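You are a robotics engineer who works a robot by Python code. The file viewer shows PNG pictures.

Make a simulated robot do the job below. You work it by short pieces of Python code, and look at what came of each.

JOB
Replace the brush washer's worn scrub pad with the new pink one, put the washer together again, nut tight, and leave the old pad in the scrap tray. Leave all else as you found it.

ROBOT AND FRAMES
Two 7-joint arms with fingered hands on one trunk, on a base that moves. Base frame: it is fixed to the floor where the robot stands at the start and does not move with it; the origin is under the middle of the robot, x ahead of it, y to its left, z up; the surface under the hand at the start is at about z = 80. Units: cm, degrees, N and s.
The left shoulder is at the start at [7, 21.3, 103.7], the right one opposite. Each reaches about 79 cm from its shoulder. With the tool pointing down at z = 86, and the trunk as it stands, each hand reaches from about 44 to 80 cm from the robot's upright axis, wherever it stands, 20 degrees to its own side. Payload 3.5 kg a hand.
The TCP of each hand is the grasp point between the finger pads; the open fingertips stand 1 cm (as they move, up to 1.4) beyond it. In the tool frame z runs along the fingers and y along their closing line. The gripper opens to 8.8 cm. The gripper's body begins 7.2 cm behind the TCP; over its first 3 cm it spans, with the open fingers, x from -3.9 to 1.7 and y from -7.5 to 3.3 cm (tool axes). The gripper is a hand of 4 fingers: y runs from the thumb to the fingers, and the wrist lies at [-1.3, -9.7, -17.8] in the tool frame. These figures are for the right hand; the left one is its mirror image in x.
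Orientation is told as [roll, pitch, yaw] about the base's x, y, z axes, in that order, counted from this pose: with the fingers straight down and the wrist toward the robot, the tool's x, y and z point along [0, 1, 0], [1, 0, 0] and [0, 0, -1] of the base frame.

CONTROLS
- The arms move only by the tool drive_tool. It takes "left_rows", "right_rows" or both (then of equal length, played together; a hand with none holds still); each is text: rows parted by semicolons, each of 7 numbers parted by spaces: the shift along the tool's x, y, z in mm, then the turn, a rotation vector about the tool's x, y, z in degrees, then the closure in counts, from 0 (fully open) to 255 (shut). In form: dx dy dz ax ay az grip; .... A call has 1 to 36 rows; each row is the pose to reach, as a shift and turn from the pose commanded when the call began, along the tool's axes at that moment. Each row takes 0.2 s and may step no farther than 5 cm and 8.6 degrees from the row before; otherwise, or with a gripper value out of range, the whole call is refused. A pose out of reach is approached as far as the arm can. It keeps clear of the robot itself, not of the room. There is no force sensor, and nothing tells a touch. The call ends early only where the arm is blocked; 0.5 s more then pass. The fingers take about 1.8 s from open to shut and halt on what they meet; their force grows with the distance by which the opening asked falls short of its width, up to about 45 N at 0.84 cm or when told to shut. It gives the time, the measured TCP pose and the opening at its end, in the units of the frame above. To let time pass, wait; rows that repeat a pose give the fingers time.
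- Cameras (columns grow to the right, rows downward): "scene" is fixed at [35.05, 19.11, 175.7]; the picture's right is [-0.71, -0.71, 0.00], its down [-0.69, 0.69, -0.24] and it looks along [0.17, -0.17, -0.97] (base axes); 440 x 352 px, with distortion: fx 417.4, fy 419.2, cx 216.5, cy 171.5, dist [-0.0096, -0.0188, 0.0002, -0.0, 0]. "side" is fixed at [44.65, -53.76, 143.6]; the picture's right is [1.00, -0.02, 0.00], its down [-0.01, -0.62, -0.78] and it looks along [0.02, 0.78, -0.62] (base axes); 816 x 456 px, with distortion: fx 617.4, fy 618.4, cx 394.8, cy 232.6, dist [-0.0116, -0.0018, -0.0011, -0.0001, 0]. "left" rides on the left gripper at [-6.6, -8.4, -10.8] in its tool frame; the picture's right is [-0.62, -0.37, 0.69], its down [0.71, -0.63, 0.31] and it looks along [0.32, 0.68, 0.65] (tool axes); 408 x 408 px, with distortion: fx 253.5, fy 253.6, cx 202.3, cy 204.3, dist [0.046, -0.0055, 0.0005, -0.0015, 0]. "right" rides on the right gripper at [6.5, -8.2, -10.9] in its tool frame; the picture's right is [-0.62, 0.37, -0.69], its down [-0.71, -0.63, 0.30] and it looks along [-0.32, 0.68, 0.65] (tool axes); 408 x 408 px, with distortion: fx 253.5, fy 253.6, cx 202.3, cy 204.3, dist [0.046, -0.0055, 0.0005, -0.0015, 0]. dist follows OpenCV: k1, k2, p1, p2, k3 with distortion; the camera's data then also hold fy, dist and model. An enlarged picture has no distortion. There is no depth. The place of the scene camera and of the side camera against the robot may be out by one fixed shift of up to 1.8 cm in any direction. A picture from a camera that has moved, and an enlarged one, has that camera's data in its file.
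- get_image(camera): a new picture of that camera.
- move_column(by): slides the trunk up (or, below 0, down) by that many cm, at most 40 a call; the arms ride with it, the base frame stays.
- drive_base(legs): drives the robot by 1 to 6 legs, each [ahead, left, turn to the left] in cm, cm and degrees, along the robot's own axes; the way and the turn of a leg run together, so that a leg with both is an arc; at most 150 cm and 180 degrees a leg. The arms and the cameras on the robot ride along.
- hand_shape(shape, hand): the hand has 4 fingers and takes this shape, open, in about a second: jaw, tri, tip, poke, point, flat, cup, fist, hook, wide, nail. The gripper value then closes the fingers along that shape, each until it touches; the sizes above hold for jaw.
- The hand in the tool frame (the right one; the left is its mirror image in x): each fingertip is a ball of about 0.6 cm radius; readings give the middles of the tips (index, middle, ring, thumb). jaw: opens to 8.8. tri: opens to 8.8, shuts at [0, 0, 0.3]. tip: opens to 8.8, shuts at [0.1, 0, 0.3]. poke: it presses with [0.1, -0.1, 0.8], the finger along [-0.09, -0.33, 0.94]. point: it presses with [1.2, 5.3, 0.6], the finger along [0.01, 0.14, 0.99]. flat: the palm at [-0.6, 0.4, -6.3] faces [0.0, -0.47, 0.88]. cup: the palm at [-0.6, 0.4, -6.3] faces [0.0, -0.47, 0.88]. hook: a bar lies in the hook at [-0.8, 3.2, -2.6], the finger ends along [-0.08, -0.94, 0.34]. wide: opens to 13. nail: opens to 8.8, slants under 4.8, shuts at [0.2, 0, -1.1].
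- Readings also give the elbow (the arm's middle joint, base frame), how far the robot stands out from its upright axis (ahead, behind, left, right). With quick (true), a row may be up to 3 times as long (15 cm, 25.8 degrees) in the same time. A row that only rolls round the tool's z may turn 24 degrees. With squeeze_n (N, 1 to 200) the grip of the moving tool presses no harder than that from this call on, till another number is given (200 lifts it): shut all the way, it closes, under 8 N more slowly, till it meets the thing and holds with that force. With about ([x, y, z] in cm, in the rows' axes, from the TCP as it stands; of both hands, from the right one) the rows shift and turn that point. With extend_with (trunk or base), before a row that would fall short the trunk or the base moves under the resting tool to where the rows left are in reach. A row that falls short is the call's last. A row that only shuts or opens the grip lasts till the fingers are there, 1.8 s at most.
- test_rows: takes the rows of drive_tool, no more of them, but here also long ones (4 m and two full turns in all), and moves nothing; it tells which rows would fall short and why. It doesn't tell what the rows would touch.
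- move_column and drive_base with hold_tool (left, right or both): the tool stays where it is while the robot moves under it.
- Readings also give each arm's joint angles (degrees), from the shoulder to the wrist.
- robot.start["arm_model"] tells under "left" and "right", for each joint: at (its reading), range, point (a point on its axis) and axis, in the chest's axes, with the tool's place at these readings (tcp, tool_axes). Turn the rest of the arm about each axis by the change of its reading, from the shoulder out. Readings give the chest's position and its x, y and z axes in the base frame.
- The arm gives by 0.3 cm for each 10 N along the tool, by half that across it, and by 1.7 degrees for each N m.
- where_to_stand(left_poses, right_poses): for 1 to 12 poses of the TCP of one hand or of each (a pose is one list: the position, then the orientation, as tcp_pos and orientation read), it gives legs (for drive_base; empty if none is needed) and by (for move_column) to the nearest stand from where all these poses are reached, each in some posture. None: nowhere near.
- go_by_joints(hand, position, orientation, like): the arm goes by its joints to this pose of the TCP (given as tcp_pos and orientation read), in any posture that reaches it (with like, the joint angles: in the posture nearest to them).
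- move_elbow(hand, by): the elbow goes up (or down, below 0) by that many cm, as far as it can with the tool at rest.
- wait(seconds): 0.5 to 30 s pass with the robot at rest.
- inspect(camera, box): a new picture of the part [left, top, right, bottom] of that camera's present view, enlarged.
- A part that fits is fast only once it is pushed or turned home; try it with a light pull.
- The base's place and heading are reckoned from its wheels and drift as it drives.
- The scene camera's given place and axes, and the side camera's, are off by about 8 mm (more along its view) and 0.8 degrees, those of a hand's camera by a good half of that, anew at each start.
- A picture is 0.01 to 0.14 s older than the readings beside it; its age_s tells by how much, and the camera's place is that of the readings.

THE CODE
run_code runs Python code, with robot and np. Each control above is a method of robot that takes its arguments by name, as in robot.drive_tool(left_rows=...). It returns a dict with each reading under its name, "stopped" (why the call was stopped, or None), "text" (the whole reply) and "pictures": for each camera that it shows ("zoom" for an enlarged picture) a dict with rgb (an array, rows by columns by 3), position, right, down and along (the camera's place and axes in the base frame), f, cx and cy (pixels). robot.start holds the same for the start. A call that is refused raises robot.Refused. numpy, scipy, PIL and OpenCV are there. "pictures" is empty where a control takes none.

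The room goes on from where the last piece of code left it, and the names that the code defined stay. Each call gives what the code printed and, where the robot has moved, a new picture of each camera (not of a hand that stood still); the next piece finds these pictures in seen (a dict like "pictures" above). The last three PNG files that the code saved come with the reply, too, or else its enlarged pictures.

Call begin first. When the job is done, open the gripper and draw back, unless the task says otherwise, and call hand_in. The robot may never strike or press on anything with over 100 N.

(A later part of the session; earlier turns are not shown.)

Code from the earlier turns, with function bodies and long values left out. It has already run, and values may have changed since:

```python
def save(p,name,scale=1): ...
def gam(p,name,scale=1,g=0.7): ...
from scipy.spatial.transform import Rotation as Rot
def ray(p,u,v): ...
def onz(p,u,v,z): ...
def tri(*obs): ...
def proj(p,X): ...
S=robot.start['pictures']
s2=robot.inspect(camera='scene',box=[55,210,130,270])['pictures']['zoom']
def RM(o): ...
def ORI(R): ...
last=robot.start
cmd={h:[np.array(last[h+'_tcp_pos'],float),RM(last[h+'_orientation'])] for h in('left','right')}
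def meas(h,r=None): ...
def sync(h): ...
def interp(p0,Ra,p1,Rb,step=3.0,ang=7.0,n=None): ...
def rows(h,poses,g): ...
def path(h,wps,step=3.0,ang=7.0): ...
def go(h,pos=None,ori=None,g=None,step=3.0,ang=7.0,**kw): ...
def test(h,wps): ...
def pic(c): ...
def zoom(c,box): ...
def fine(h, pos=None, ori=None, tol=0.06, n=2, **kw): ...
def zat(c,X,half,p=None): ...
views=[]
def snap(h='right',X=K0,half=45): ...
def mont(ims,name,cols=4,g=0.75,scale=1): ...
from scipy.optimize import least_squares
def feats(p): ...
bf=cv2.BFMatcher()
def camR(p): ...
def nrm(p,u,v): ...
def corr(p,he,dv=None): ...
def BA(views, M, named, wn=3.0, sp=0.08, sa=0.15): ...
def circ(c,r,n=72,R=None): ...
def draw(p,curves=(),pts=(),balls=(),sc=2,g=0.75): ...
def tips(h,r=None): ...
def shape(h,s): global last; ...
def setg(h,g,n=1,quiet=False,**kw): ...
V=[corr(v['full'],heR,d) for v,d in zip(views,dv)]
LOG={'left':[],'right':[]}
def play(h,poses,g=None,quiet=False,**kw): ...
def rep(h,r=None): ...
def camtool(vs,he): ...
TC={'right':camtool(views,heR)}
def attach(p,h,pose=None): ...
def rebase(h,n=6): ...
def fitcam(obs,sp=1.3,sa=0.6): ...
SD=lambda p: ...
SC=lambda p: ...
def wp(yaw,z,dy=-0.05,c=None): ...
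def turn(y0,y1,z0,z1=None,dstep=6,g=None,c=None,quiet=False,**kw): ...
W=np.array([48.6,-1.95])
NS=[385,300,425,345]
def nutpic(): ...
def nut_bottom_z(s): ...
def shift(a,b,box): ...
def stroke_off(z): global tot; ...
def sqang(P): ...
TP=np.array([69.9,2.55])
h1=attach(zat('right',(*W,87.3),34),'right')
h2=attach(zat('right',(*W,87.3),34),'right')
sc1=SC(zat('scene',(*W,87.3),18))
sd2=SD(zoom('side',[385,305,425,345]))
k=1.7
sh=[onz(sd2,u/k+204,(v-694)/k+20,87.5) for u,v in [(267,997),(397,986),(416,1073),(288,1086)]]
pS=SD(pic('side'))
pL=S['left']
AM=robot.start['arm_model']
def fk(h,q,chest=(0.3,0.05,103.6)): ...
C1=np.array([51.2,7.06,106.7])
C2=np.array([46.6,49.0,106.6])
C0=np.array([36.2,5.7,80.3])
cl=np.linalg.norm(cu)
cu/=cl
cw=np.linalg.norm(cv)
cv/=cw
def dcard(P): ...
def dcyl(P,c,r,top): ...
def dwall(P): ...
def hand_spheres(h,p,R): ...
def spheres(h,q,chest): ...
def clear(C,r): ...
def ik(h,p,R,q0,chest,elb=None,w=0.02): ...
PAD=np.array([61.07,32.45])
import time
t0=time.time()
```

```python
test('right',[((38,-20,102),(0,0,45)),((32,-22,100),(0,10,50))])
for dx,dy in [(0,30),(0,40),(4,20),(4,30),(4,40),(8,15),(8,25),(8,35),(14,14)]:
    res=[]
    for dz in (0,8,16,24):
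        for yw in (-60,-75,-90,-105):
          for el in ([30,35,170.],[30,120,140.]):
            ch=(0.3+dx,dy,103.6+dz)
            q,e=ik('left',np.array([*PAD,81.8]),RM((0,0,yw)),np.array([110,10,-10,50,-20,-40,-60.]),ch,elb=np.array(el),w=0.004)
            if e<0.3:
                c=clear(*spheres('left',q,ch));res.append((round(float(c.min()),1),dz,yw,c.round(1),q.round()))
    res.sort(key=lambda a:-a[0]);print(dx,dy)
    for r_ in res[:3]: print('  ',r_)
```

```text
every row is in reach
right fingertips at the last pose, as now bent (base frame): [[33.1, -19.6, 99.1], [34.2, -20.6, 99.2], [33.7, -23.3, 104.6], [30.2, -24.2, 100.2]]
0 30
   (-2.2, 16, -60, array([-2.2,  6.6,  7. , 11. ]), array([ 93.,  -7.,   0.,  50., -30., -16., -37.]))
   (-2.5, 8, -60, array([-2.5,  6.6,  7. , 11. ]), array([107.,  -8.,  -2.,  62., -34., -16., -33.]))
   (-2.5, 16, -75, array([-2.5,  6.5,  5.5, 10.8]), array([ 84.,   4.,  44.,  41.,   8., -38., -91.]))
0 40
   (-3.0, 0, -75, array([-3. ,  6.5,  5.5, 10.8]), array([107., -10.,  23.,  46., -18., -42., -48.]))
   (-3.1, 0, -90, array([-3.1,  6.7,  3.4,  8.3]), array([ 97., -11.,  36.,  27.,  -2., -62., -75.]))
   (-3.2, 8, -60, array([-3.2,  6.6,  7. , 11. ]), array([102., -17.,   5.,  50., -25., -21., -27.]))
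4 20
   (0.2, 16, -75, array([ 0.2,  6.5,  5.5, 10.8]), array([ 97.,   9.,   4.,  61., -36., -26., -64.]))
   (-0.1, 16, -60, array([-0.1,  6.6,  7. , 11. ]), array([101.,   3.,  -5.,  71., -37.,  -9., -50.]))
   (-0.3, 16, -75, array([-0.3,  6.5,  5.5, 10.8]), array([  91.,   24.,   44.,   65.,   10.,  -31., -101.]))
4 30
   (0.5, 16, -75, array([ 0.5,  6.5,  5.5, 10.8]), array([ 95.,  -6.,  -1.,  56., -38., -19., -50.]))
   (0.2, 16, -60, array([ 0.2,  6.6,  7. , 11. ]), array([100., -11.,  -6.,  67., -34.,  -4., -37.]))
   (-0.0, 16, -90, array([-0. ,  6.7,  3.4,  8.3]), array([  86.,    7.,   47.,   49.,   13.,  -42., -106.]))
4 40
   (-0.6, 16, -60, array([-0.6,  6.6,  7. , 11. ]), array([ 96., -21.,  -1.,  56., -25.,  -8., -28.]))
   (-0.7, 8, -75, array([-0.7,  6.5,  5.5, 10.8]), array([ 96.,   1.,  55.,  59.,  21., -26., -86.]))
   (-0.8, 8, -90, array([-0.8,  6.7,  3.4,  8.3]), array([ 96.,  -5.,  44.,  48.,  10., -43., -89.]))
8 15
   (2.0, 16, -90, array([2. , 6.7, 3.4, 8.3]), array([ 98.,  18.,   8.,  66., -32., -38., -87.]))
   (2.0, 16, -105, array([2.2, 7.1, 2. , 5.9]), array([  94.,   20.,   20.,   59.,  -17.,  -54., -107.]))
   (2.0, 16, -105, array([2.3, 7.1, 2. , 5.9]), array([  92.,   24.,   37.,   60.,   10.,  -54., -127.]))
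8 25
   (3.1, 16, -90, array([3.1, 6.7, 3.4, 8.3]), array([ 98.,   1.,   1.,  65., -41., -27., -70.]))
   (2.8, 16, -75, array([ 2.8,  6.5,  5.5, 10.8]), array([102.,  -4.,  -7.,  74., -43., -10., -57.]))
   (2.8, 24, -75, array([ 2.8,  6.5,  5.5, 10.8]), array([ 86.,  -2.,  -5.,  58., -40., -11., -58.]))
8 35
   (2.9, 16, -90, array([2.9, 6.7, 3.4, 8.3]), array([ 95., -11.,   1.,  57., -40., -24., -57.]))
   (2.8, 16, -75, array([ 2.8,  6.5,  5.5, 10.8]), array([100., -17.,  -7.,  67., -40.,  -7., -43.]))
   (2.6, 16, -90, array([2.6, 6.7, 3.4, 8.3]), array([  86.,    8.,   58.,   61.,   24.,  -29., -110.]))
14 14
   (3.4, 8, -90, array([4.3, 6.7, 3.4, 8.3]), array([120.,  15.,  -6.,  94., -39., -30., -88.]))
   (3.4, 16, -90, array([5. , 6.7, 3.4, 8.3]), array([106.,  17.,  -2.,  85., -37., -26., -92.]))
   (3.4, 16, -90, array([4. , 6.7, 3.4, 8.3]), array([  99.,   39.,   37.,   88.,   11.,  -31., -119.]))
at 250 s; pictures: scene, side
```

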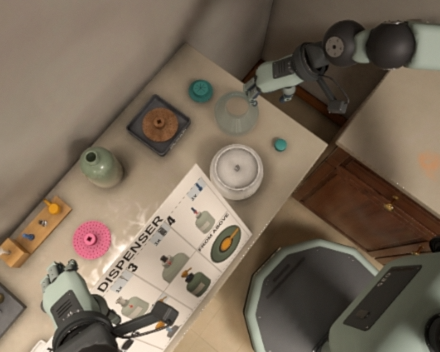

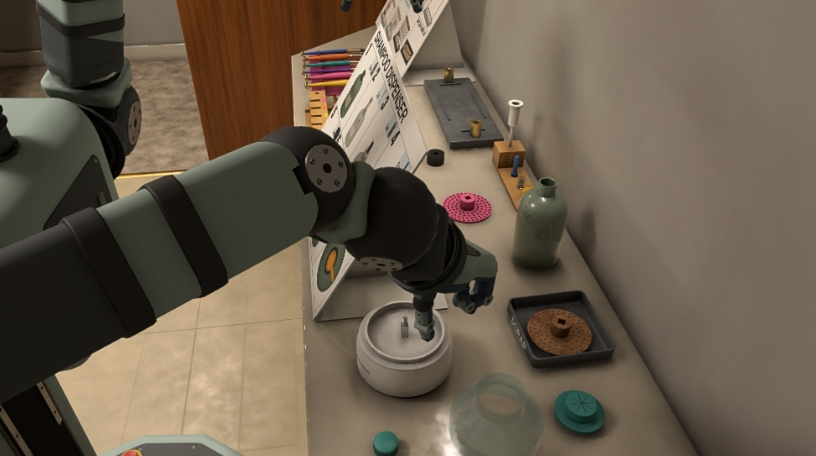

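```python
play('right',path('right',[((40,-20,102),(0,0,45)),((32,-22,100),(0,10,50))]))
pu=attach(pic('right'),'right');gam(pu,'a.png',2.5,0.6)
gam(zoom('scene',[180,150,440,352]),'b.png',2,0.6)
```

```text
right t 252.2 cmd [ 32. -22. 100.] [ 0. 10. 50.] err [-0.1  -0.23 -0.09] [-0.   0.4  0.2] gap 4.17 q [162.1, 66.9, 64.4, 134.5, 71.9, -39.2, -61.9]
at 252 s; pictures: scene, right, side, a.png, b.png
```

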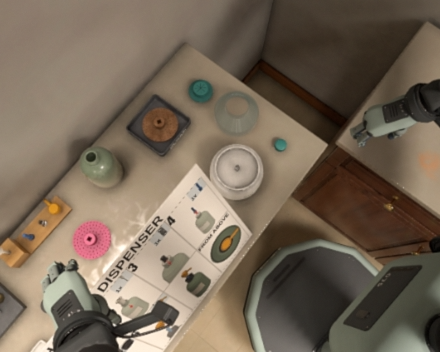

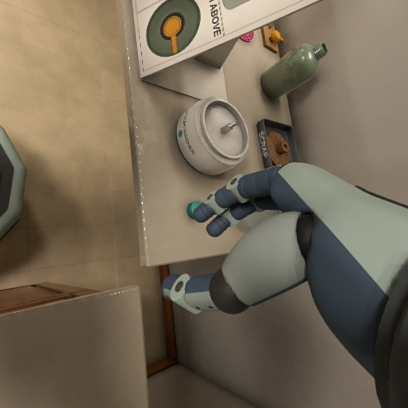

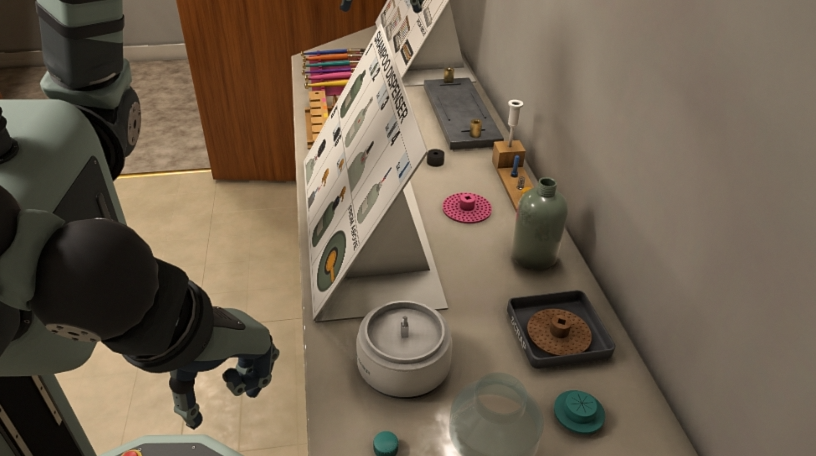

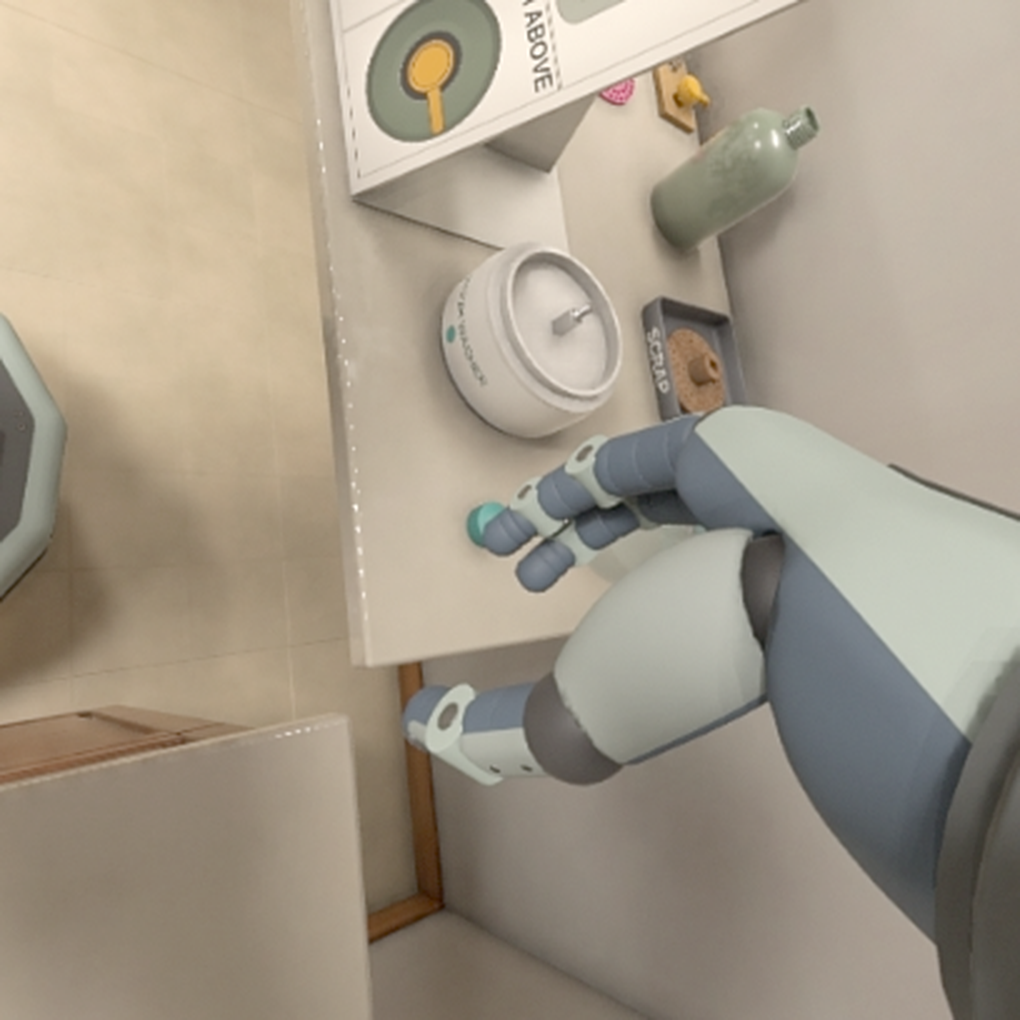

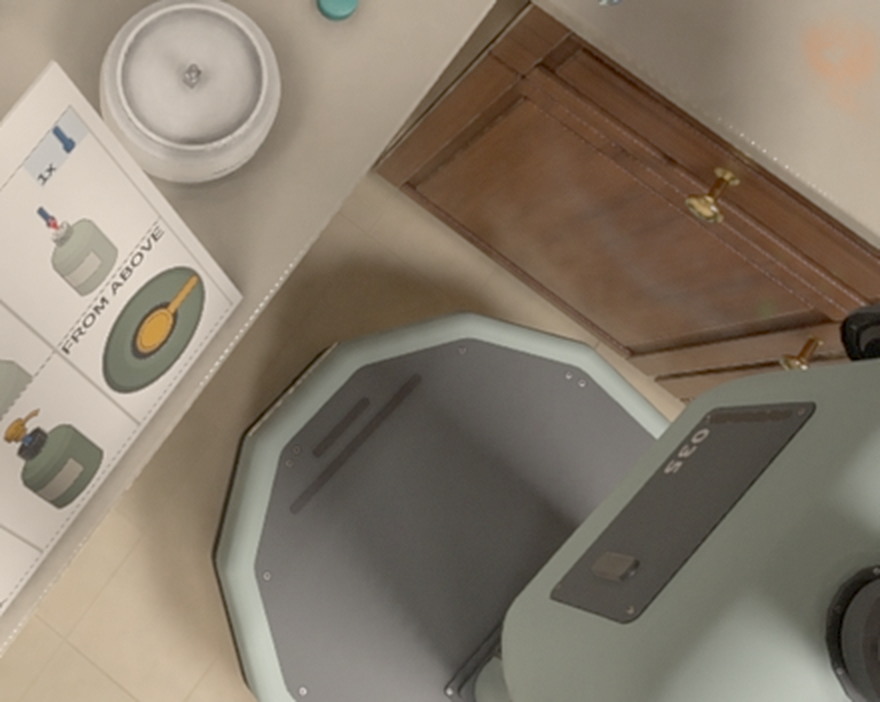

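```python
print('floor seen to',[onz(pu,u,v,0) for u,v in [(138,240),(130,150),(120,30)]])
ph=[onz(SC(s2),u/2,v/2,82.2) for u,v in [(395,305),(438,324),(416,371),(370,349)]];print(sqang(ph))
go('right',(42,-24,104),(0,0,45))
last=robot.move_column(by=18);sync('left');sync('right');print(last['text'])
last=robot.drive_base(legs=[[0,16,0],[14,0,0]]);sync('left');sync('right');print(last['text'])
```

```text
floor seen to [array([ 72.19, -10.84,   0.  ]), array([66.86, 33.37,  0.  ]), array([59.91, 99.75,  0.  ])]
(np.float64(21.24129757968301), np.float64(0.9561872772028294), array([61.11, 32.42, 82.2 ]))
right t 253.5 cmd [ 42. -24. 104.] [ 0.  0. 45.] err [ 0.07 -0.05 -0.21] [0.1 0.2 0.3] gap 4.17 q [156.6, 62.5, 59.9, 113.5, 66.1, -33.4, -72.6] 
t: 256.3
left_tcp_pos: [46.13, 31.79, 133.09]
left_orientation: [0.0, 0.1, 0.0]
left_finger_gap: 8.76
left_shape: jaw
left_fingertips: [[-0.5, 4.88, 0.16], [0.89, 5.04, 0.36], [2.3, 5.03, -0.01], [-0.08, -5.0, 0.13]]
left_joint angles: [169.8, -11.1, -49.5, 93.0, -57.4, -40.3, 11.6]
left_elbow: [13.88, 17.84, 150.23]
right_tcp_pos: [42.01, -24.06, 121.81]
right_orientation: [0.1, 0.1, 45.3]
right_finger_gap: 4.17
right_shape: tri
right_fingertips: [[0.64, 2.73, 0.42], [-0.8, 2.73, 0.19], [-2.11, -0.62, -4.62], [0.05, -2.86, 0.15]]
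right_joint angles: [154.9, 63.1, 62.3, 113.7, 67.3, -32.8, -72.8]
right_elbow: [14.86, -46.22, 135.17]
trunk travel left (down, up): [-78.0, 6.0]
robot x, y, heading: [0.02, -0.34, 0.1]
stands out: [52.5, 26.5, 38.4, 53.8]
chest position: [0.33, -0.03, 121.76]
chest axes: [[1.0, 0.0, -0.0023], [0.0, 1.0, 0.0008], [0.0023, -0.0008, 1.0]]
t: 259.4
left_tcp_pos: [60.01, 47.61, 133.0]
left_orientation: [0.1, 0.2, 0.2]
left_finger_gap: 8.76
left_shape: jaw
left_fingertips: [[-0.5, 4.88, 0.16], [0.89, 5.04, 0.36], [2.3, 5.03, -0.01], [-0.08, -5.0, 0.13]]
left_joint angles: [170.0, -11.1, -49.5, 93.1, -57.5, -40.4, 11.6]
left_elbow: [27.71, 33.45, 150.63]
right_tcp_pos: [56.11, -8.11, 121.85]
right_orientation: [0.0, 0.2, 45.5]
right_finger_gap: 4.17
right_shape: tri
right_fingertips: [[0.64, 2.73, 0.42], [-0.8, 2.73, 0.19], [-2.11, -0.62, -4.62], [0.05, -2.86, 0.15]]
right_joint angles: [155.0, 63.0, 62.3, 113.7, 67.5, -32.9, -72.8]
right_elbow: [28.86, -30.54, 135.19]
trunk travel left (down, up): [-78.0, 6.0]
robot x, y, heading: [14.25, 15.73, -0.0]
stands out: [52.5, 26.5, 38.4, 53.8]
chest position: [14.42, 15.58, 121.68]
chest axes: [[1.0, 0.0029, -0.0031], [-0.0029, 1.0, 0.0006], [0.0031, -0.0006, 1.0]]
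at 259 s; pictures: scene, right, left, side
```

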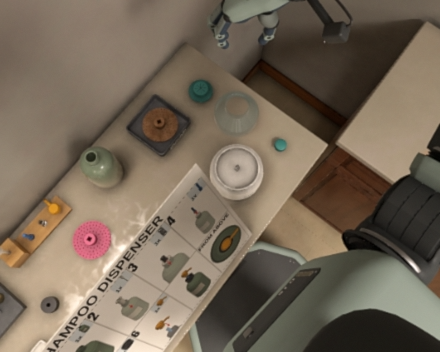

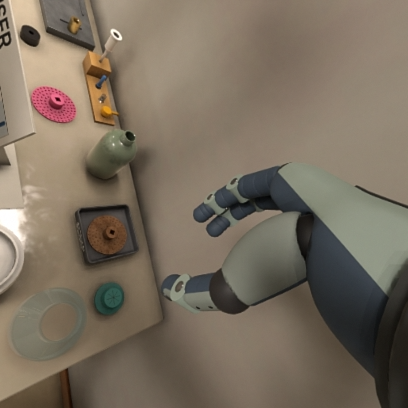

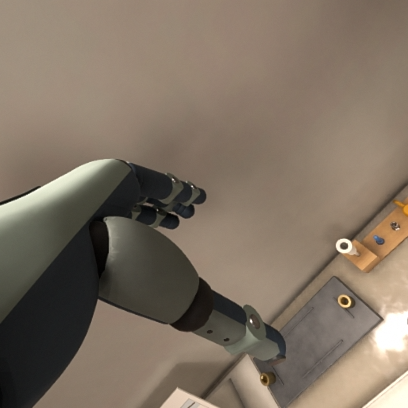

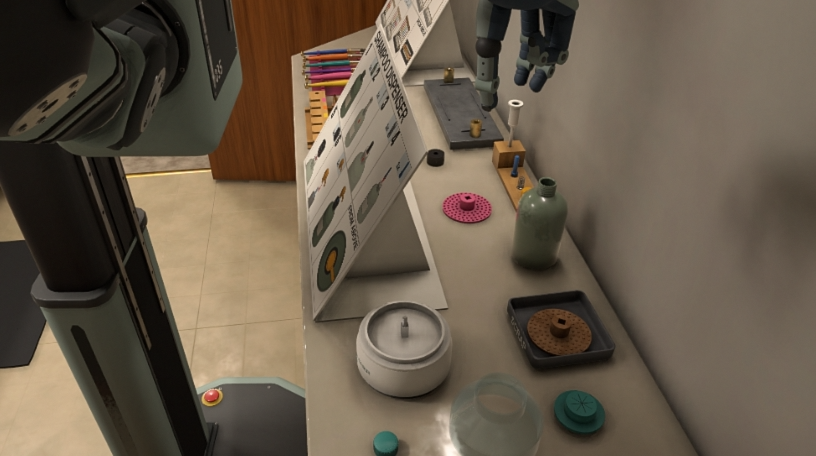

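```python
def clr(h='left'):
    C,r=spheres(h,last[h+'_joint angles'],last['chest position']);c=clear(C,r)
    print('clear card/bottle/tube/wall',c.round(1),'elbow',last[h+'_elbow'],'chest',last['chest position']);return c
PAD=np.array([61.1,32.42])
test('left',[((61,36,118),(0,0,-85)),((61.1,32.4,105),None),((61.1,32.4,81.8),None)])
shape('left','tri')
go('left',(61,36,118),(0,0,-85),g=125)
clr()
```

```text
every row is in reach
left fingertips at the last pose, as now bent (base frame): [[61.0, 27.5, 81.8], [62.4, 27.5, 81.7], [63.8, 27.6, 82.0], [60.6, 37.4, 81.9]]
left t 264.0 cmd [ 61.  36. 118.] [  0.   0. -85.] err [0.06 0.01 0.15] [-0.1  0.1  0.3] gap 4.46 q [150.7, 9.1, -21.2, 88.2, -71.2, -49.7, -46.8] 
clear card/bottle/tube/wall [16.4 26.6 25.6  9.1] elbow [37.51, 42.98, 145.85] chest [14.33, 15.78, 121.55]
at 264 s; pictures: scene, left, side
```

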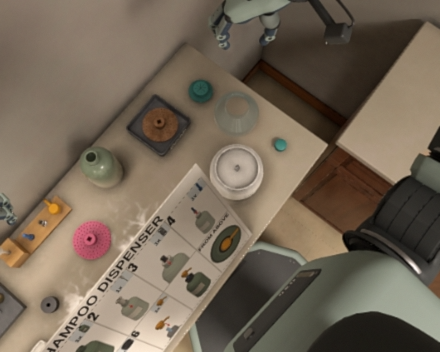

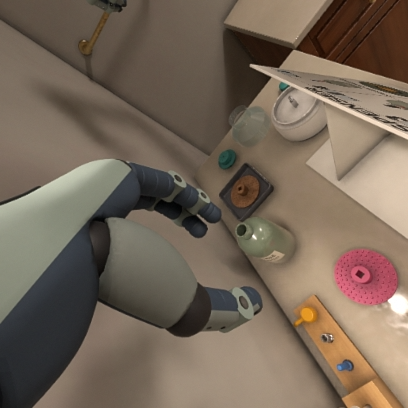

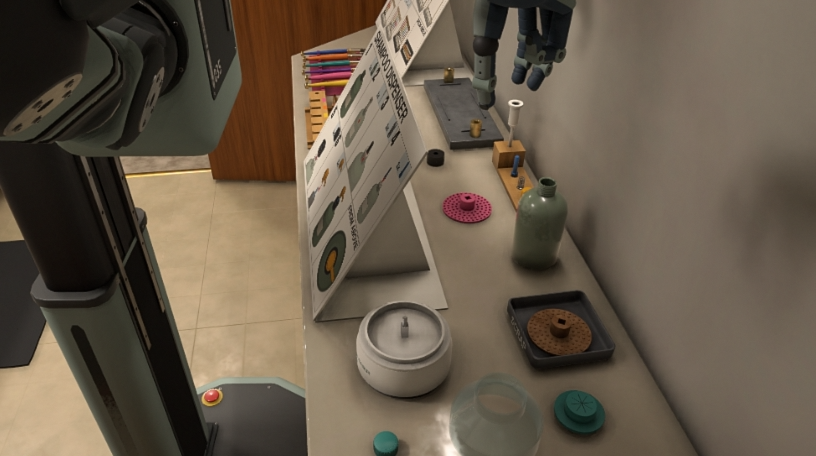

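```python
viewsR=views;views=[]
PH=np.array([*PAD,82.2])
snap('left',PH,34)
for pos,o in [((61,35,110),(0,0,-50)),((60,36,110),(0,0,-115)),((61,34,104),(0,0,-85)),((61.1,32.4,97),(0,0,-85))]:
    go('left',pos,o);c=clr();snap('left',PH,34)
    if c.min()<4: break
mont([v['full'] for v in views],'a.png',cols=3);mont([v['z'] for v in views],'b.png',cols=3)
```

```text
left t 265.4 cmd [ 61.  35. 110.] [  0.   0. -50.] err [-0.12 -0.11 -0.05] [-0.2 -0.1 -0.1] gap 4.46 q [152.5, -3.8, -27.1, 115.2, -53.1, -16.0, -44.0] 
clear card/bottle/tube/wall [10.5 18.9 19.6 11. ] elbow [36.82, 36.41, 147.02] chest [14.3, 15.65, 121.64]
left t 268.0 cmd [ 60.  36. 110.] [   0.    0. -115.] err [-0.18  0.12  0.22] [-0.1 -0.  -0.3] gap 4.46 q [136.9, 11.9, -14.3, 83.0, -71.9, -61.4, -71.5] 
clear card/bottle/tube/wall [ 9.6 20.8 18.3  5.5] elbow [42.65, 44.04, 140.65] chest [14.37, 15.68, 121.63]
left t 269.4 cmd [ 61.  34. 104.] [  0.   0. -85.] err [-0.05 -0.06  0.26] [ 0.1  0.2 -0.2] gap 4.46 q [137.8, 5.8, -19.1, 100.0, -56.4, -32.9, -69.5] 
clear card/bottle/tube/wall [ 9.3 14.2 14.6  9.2] elbow [42.51, 41.35, 141.74] chest [14.33, 15.68, 121.83]
left t 270.5 cmd [61.1 32.4 97. ] [  0.   0. -85.] err [-0.01  0.05  0.12] [-0.1 -0.  -0.4] gap 4.46 q [127.5, 4.5, -17.0, 99.1, -53.6, -24.3, -74.6] 
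clear card/bottle/tube/wall [ 4.2  9.  11.6  9.2] elbow [45.81, 40.09, 137.29] chest [14.35, 15.68, 121.83]
at 270 s; pictures: scene, left, side, a.png, b.png
```

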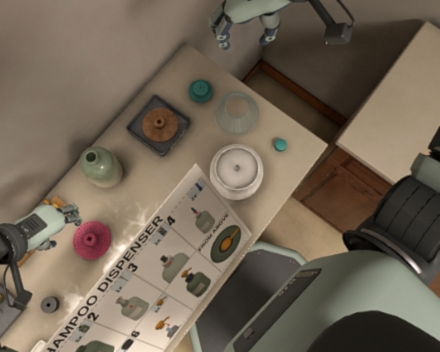

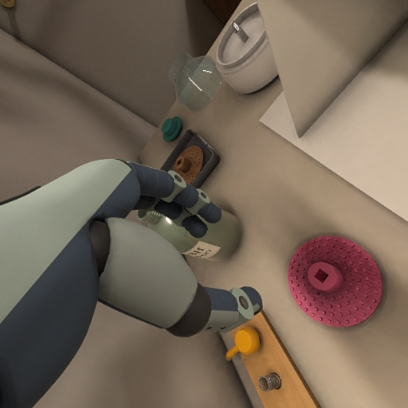

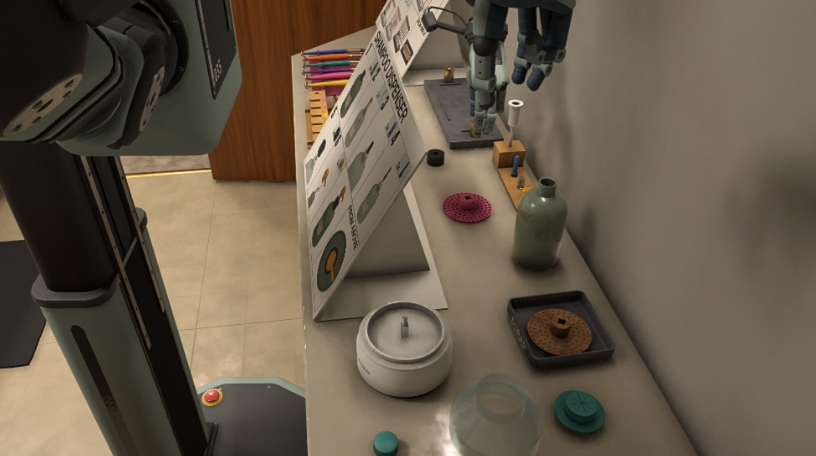

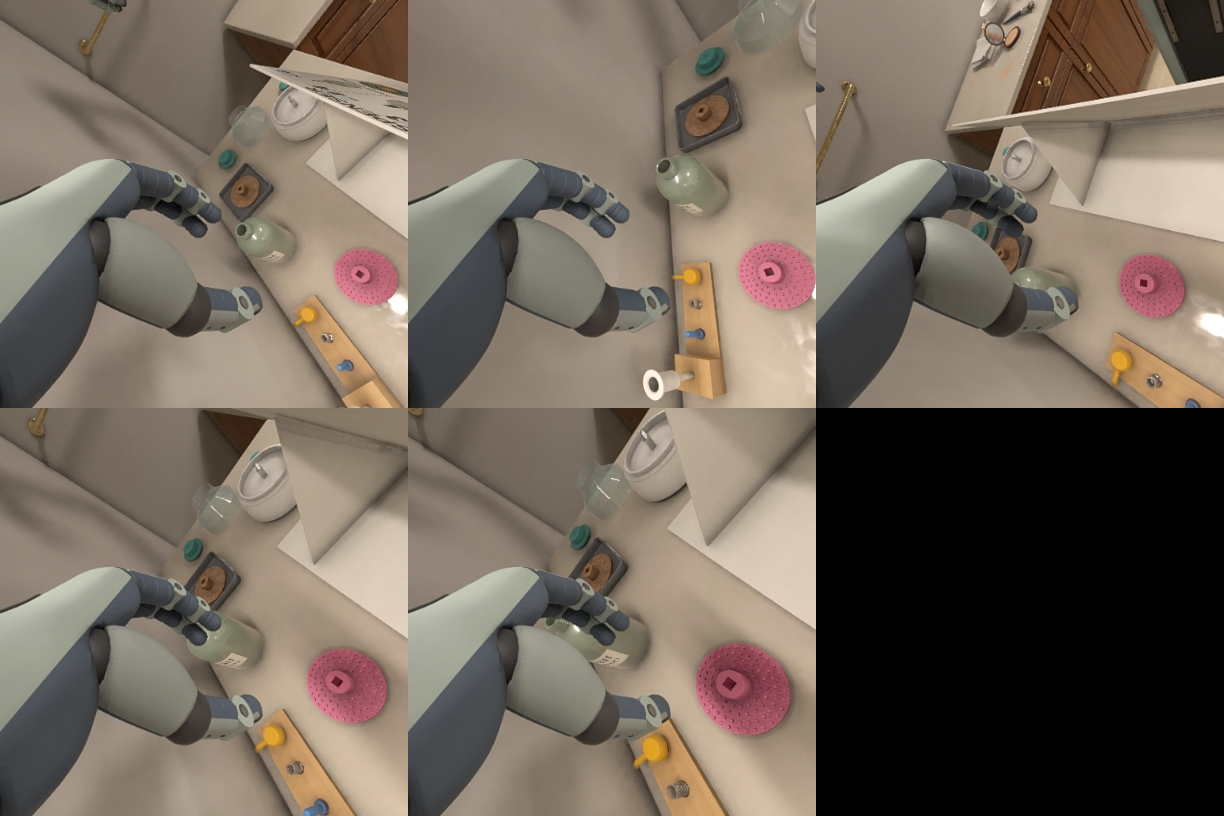

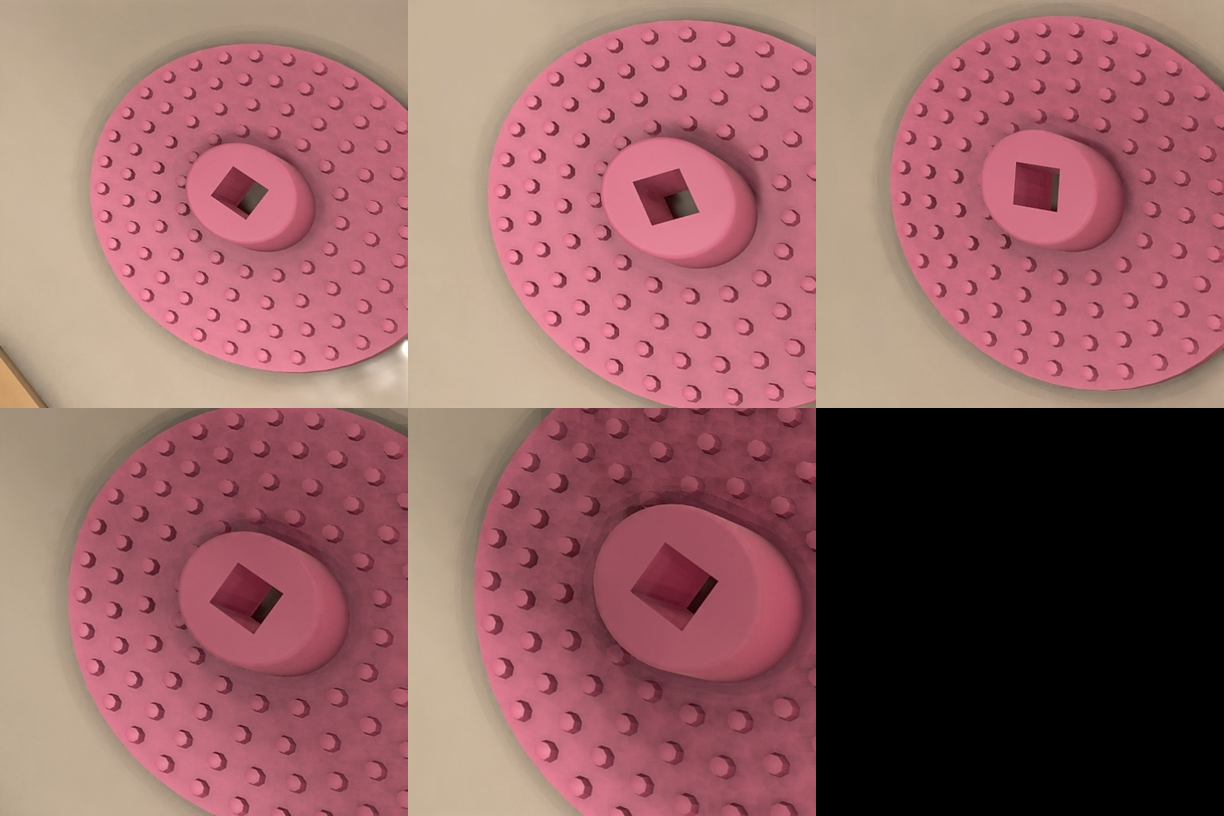

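```python
cor=[[(233,166),(268,188),(248,219),(211,196)],[(271,169),(292,212),(245,225),(225,181)],[(199,162),(243,168),(242,212),(197,205)],[(239,154),(283,186),(255,226),(210,193)],[(257,135),(310,173),(275,223),(222,184)]]
named=[[(i,views[i]['z'],*cor[i][k]) for i in range(5)] for k in (0,2)]
named.append([(i,views[i]['full'],*q) for i,q in enumerate([(306,163),(399,110),(235,204),(278,139),(259,120)])])
F=[feats(v['full']) for v in views];M=[]
for i in range(5):
    for j in range(i+1,5):
        for a,b in bf.knnMatch(F[i][1],F[j][1],k=2):
            if a.distance<0.75*b.distance:
                u=F[i][0][a.queryIdx];w=F[j][0][a.trainIdx]
                if np.linalg.norm(u-w)<2: continue
                X,e=tri((views[i]['full'],*u),(views[j]['full'],*w))
                if max(e)<0.6 and 70<X[2]<110 and 0<X[0]<85 and -60<X[1]<55: M.append((i,j,u,w,X))
print(len(M))
heL,dvL,XL=BA(views,M,named,wn=2.0)
TC['left']=camtool(views,heL);print(TC['left'])
za=zoom('left',[150,170,250,270]);zb=zoom('left',[195,250,295,350])
B=[(cmd['left'][0]+cmd['left'][1]@np.array(t),0.6) for t in last['left_fingertips']];print(last['left_fingertips'])
mont([draw(attach(z,'left'),balls=B,sc=2) for z in (za,zb)],'a.png',g=1)
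```

```text
305
he [-0.14 -0.15  0.21 -0.01 -0.    0.07] sd [0.31 0.22 0.31 0.34 0.26 0.35]
dv [[ 0.03 -0.03 -0.01  0.02 -0.02  0.02]
 [-0.02  0.04  0.02 -0.    0.    0.03]
 [-0.02  0.05 -0.02 -0.    0.06 -0.02]
 [-0.04 -0.03  0.02 -0.    0.01 -0.11]
 [ 0.05 -0.03 -0.01  0.02 -0.05  0.08]]
X [[60.22 31.42 81.26]
 [60.84 32.67 81.16]
 [54.54  8.16 79.92]] sd [0.18 0.2  0.65 0.18 0.19 0.65 0.28 0.41 0.64]
med e 0.5787037106853395
(array([ -6.54,  -8.09, -10.86]), array([[-0.62,  0.72,  0.33],
       [-0.37, -0.63,  0.68],
       [ 0.69,  0.3 ,  0.65]]))
[[-0.7, 2.77, 0.33], [0.75, 2.79, 0.32], [2.13, -0.63, -4.58], [0.01, -3.0, 0.24]]
at 270 s; pictures: a.png
```

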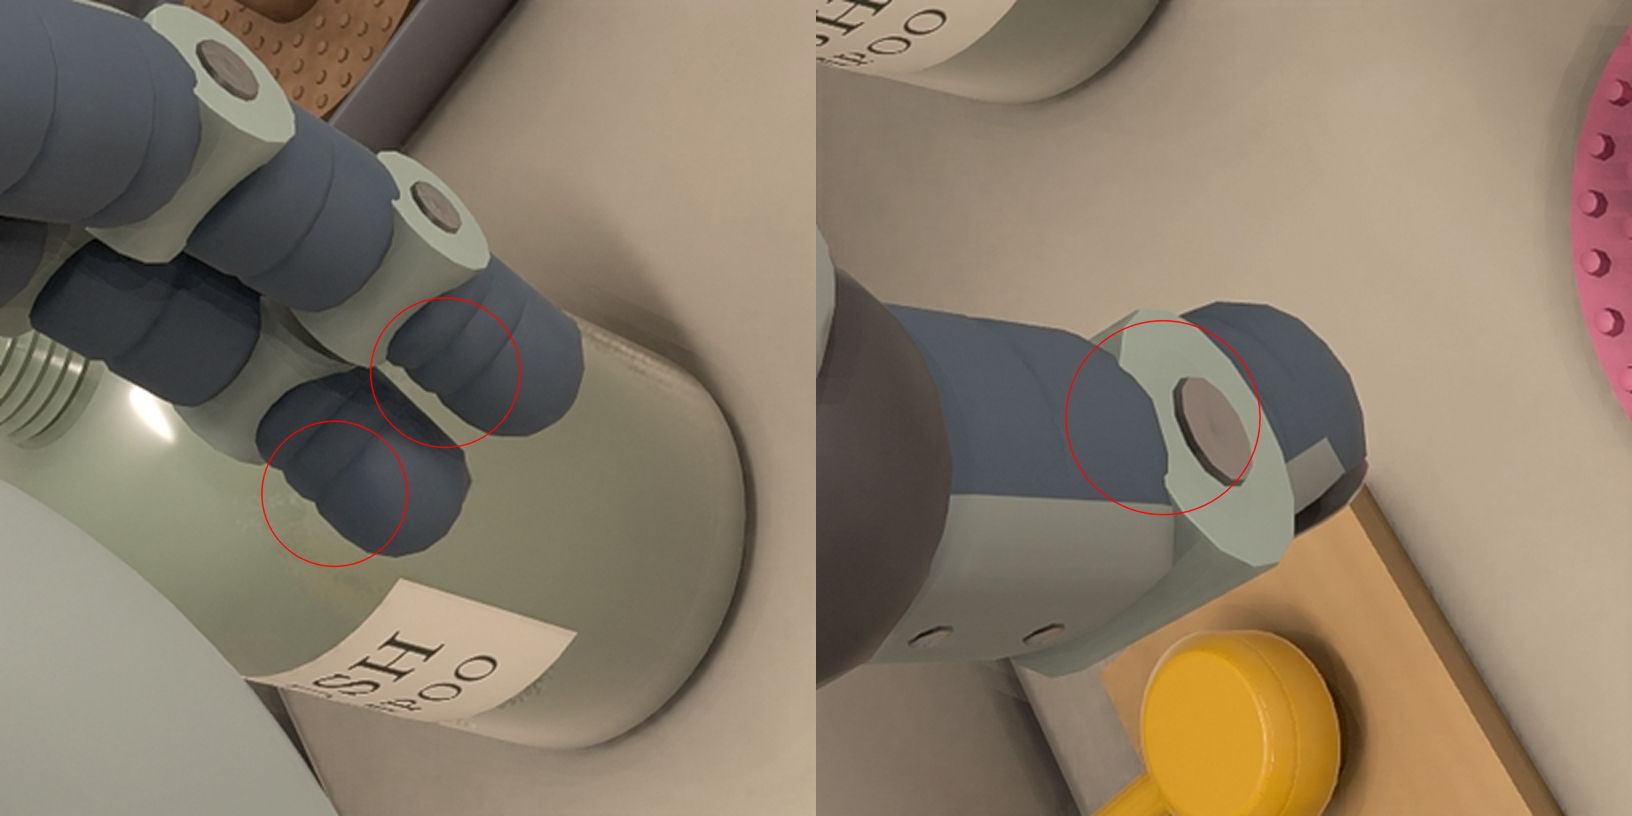

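```python
ft=np.array(last['left_fingertips'])
fobs=[(nrm(za,513/2-.25,365/2-.25),ft[0]),(nrm(za,399/2-.25,486/2-.25),ft[1]),(nrm(zb,452/2-.25,398/2-.25),ft[3])]
t0_,R0_=camtool(views,np.zeros(6))
def fL(x):
    t=t0_+x[:3];R=R0_@Rot.from_rotvec(x[3:6],degrees=True).as_matrix();o=[x[:3]/0.5,x[3:6]/0.45]
    for d,P in fobs:
        e=R.T@(P-t);o.append((e-d*(e@d))/0.06)
    X=x[6:15].reshape(3,3);dv=x[15:].reshape(5,3);o.append(dv.ravel()/0.1)
    for tr,Xk in zip(named,X):
        for i,p,u,v in tr:
            P,Rt=views[i]['pose'];d=nrm(p,u,v);e=R.T@(Rt.T@(Xk-P-dv[i])-t);o.append((e-d*(e@d))/(0.003*np.linalg.norm(e)))
    o.append((X[:2,2]-82.2)/0.2)
    return np.concatenate(o)
s=least_squares(fL,np.concatenate([np.zeros(6),XL.ravel(),np.zeros(15)]));x=s.x
print(x[:6],x[6:15].reshape(3,3),s.cost,s.fun[6:15])
TC['left']=(t0_+x[:3],R0_@Rot.from_rotvec(x[3:6],degrees=True).as_matrix())
print('hole centre (robot frame)',(x[6:9]+x[9:12])/2)
print(sqang([onz(attach(views[4]['z'],'left'),*q,82.2) for q in cor[4]]))
print(np.mean(LOG['left'],0))
```

```text
[ 0.53  0.4  -0.44  0.24  0.22  0.04] [[60.39 31.48 82.24]
 [60.98 32.72 82.22]
 [54.72  8.66 81.01]] 5.9471192677753395 [ 0.34 -0.15 -0.01  0.51 -0.12  0.02 -1.29  0.45  0.08]
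hole centre (robot frame) [60.69 32.1  82.23]
(np.float64(19.690430631645658), np.float64(0.9796482240364323), array([60.75, 32.02, 82.2 ]))
[-0.06  0.    0.14 -0.1   0.04 -0.14]
at 270 s; pictures: none, as the robot has not moved
```

```python
PADR=np.array([60.74,32.1])
for z in (92,88,85):
    go('left',(*PADR,z),step=1.5);c=clr()
    if c.min()<2.5: break
zl=attach(zat('left',(*PADR,82),50),'left')
mont([draw(zl,[circ([*PADR,82.2],1.3),circ([*PADR,80.4],4.25)],sc=2)],'a.png',g=1)
gam(zoom('side',[370,0,570,240]),'b.png',2)
```

```text
left t 271.7 cmd [60.74 32.1  92.  ] [  0.   0. -85.] err [0.   0.21 0.06] [-0.1 -0.  -0.4] gap 4.46 q [120.0, 4.4, -15.8, 97.3, -52.1, -19.3, -77.8] 
clear card/bottle/tube/wall [ 3.3  6.8 10.2  9.6] elbow [47.75, 40.12, 134.29] chest [14.38, 15.69, 121.83]
left t 272.6 cmd [60.74 32.1  88.  ] [  0.   0. -85.] err [-0.03 -0.09  0.29] [-0.1 -0.  -0.4] gap 4.46 q [113.5, 5.1, -14.6, 93.7, -51.0, -16.7, -79.4] 
clear card/bottle/tube/wall [5.1 6.5 7.6 9.6] elbow [48.69, 40.67, 130.63] chest [14.37, 15.72, 121.83]
left t 273.4 cmd [60.74 32.1  85.  ] [  0.   0. -85.] err [-0.16 -0.23  0.19] [-0.1 -0.1 -0.3] gap 4.46 q [108.2, 5.4, -13.5, 90.3, -50.3, -14.8, -80.1] 
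clear card/bottle/tube/wall [4.6 6.4 6.3 9.7] elbow [49.79, 40.71, 128.21] chest [14.36, 15.72, 121.83]
at 273 s; pictures: scene, left, side, a.png, b.png
```

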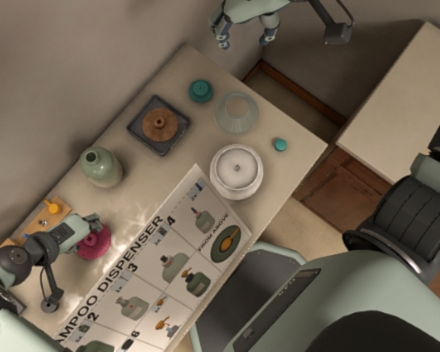

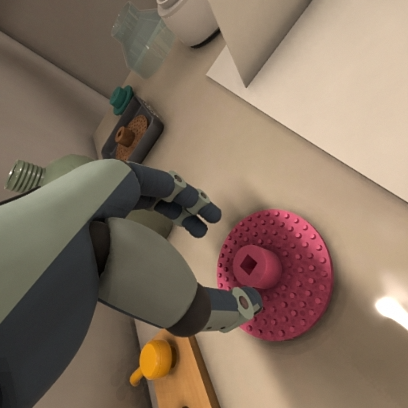

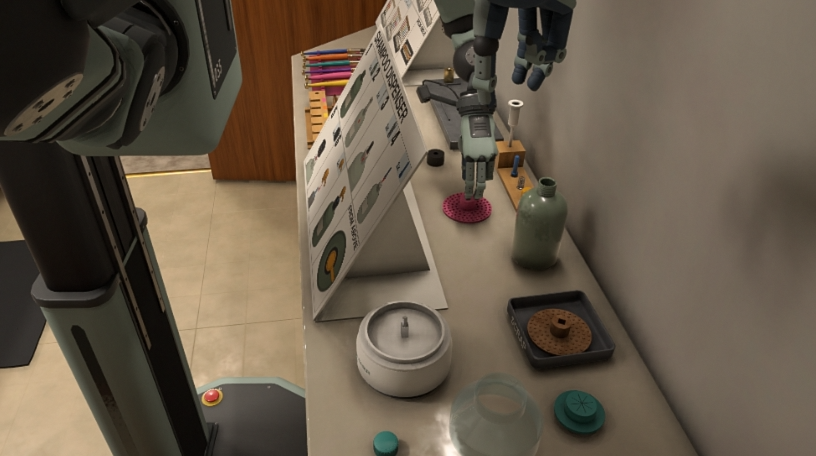

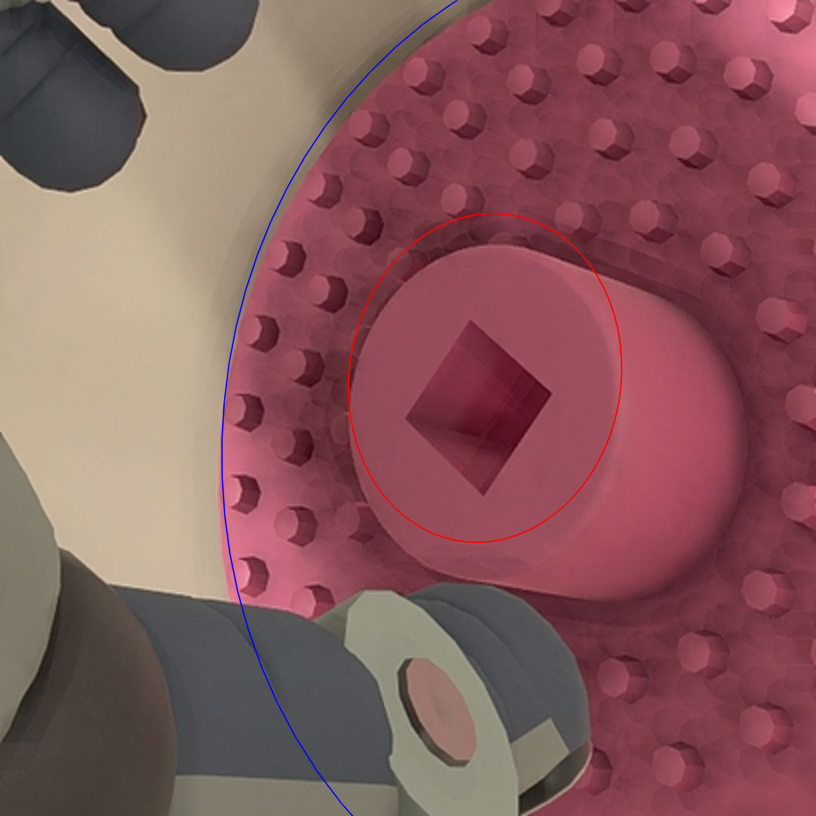

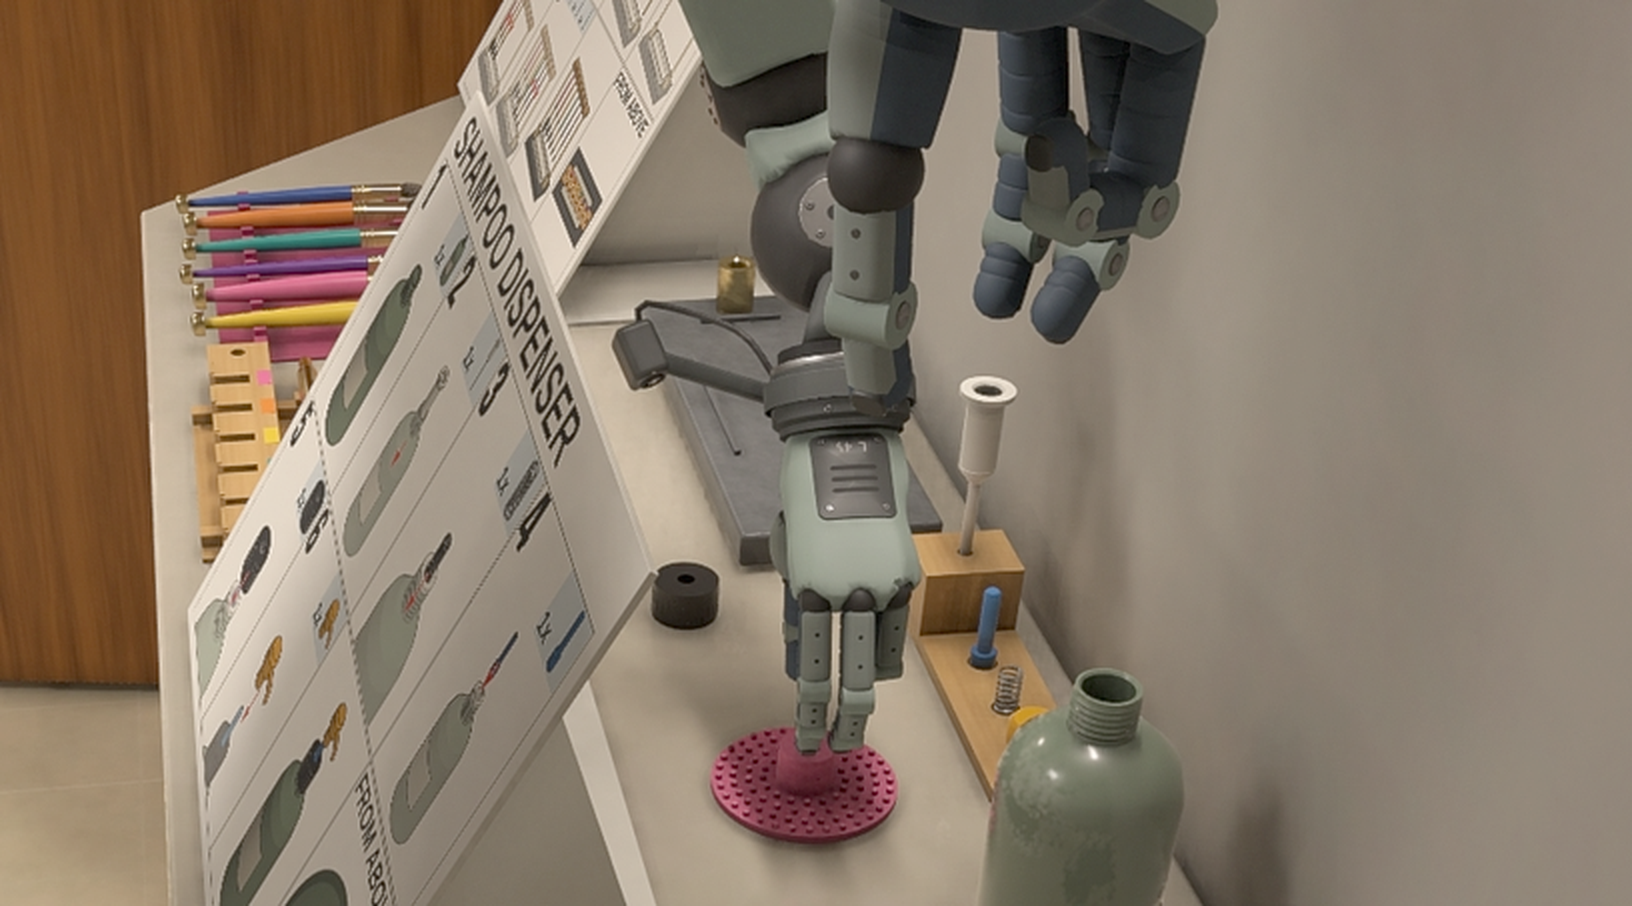

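```python
r_=sqang([onz(zl,u/2,v/2,82.2) for u,v in [(471,320),(552,394),(483,496),(405,417)]]);print(r_)
PADR=r_[2][:2]+[0,0.03]
go('left',(*PADR,83.5),step=1)
go('left',(*PADR,81.75),step=0.9);clr()
LB=[180,200,280,300]
zl=attach(zoom('left',LB),'left')
mont([draw(zl,[circ([*PADR,82.2],1.3),circ([*PADR,80.4],1.3)],sc=2)],'a.png',g=1)
gam(zat('side',(*PAD,82),30),'b.png',1.5)
```

```text
(np.float64(18.446471747464397), np.float64(0.9858979102628888), array([60.88, 32.32, 82.2 ]))
left t 274.2 cmd [60.88 32.35 83.5 ] [  0.   0. -85.] err [-0.13 -0.01  0.07] [ 0.1  0.1 -0.5] gap 4.46 q [105.2, 6.4, -13.2, 87.4, -50.2, -14.9, -80.4] 
left t 275.0 cmd [60.88 32.35 81.75] [  0.   0. -85.] err [ 0.03 -0.02  0.18] [-0.   0.2 -0.3] gap 4.46 q [102.0, 6.9, -12.4, 84.2, -49.8, -14.7, -80.3] 
clear card/bottle/tube/wall [4.2 6.6 4.5 9.3] elbow [49.65, 41.14, 125.09] chest [14.36, 15.71, 121.83]
at 275 s; pictures: scene, left, side, a.png, b.png
```

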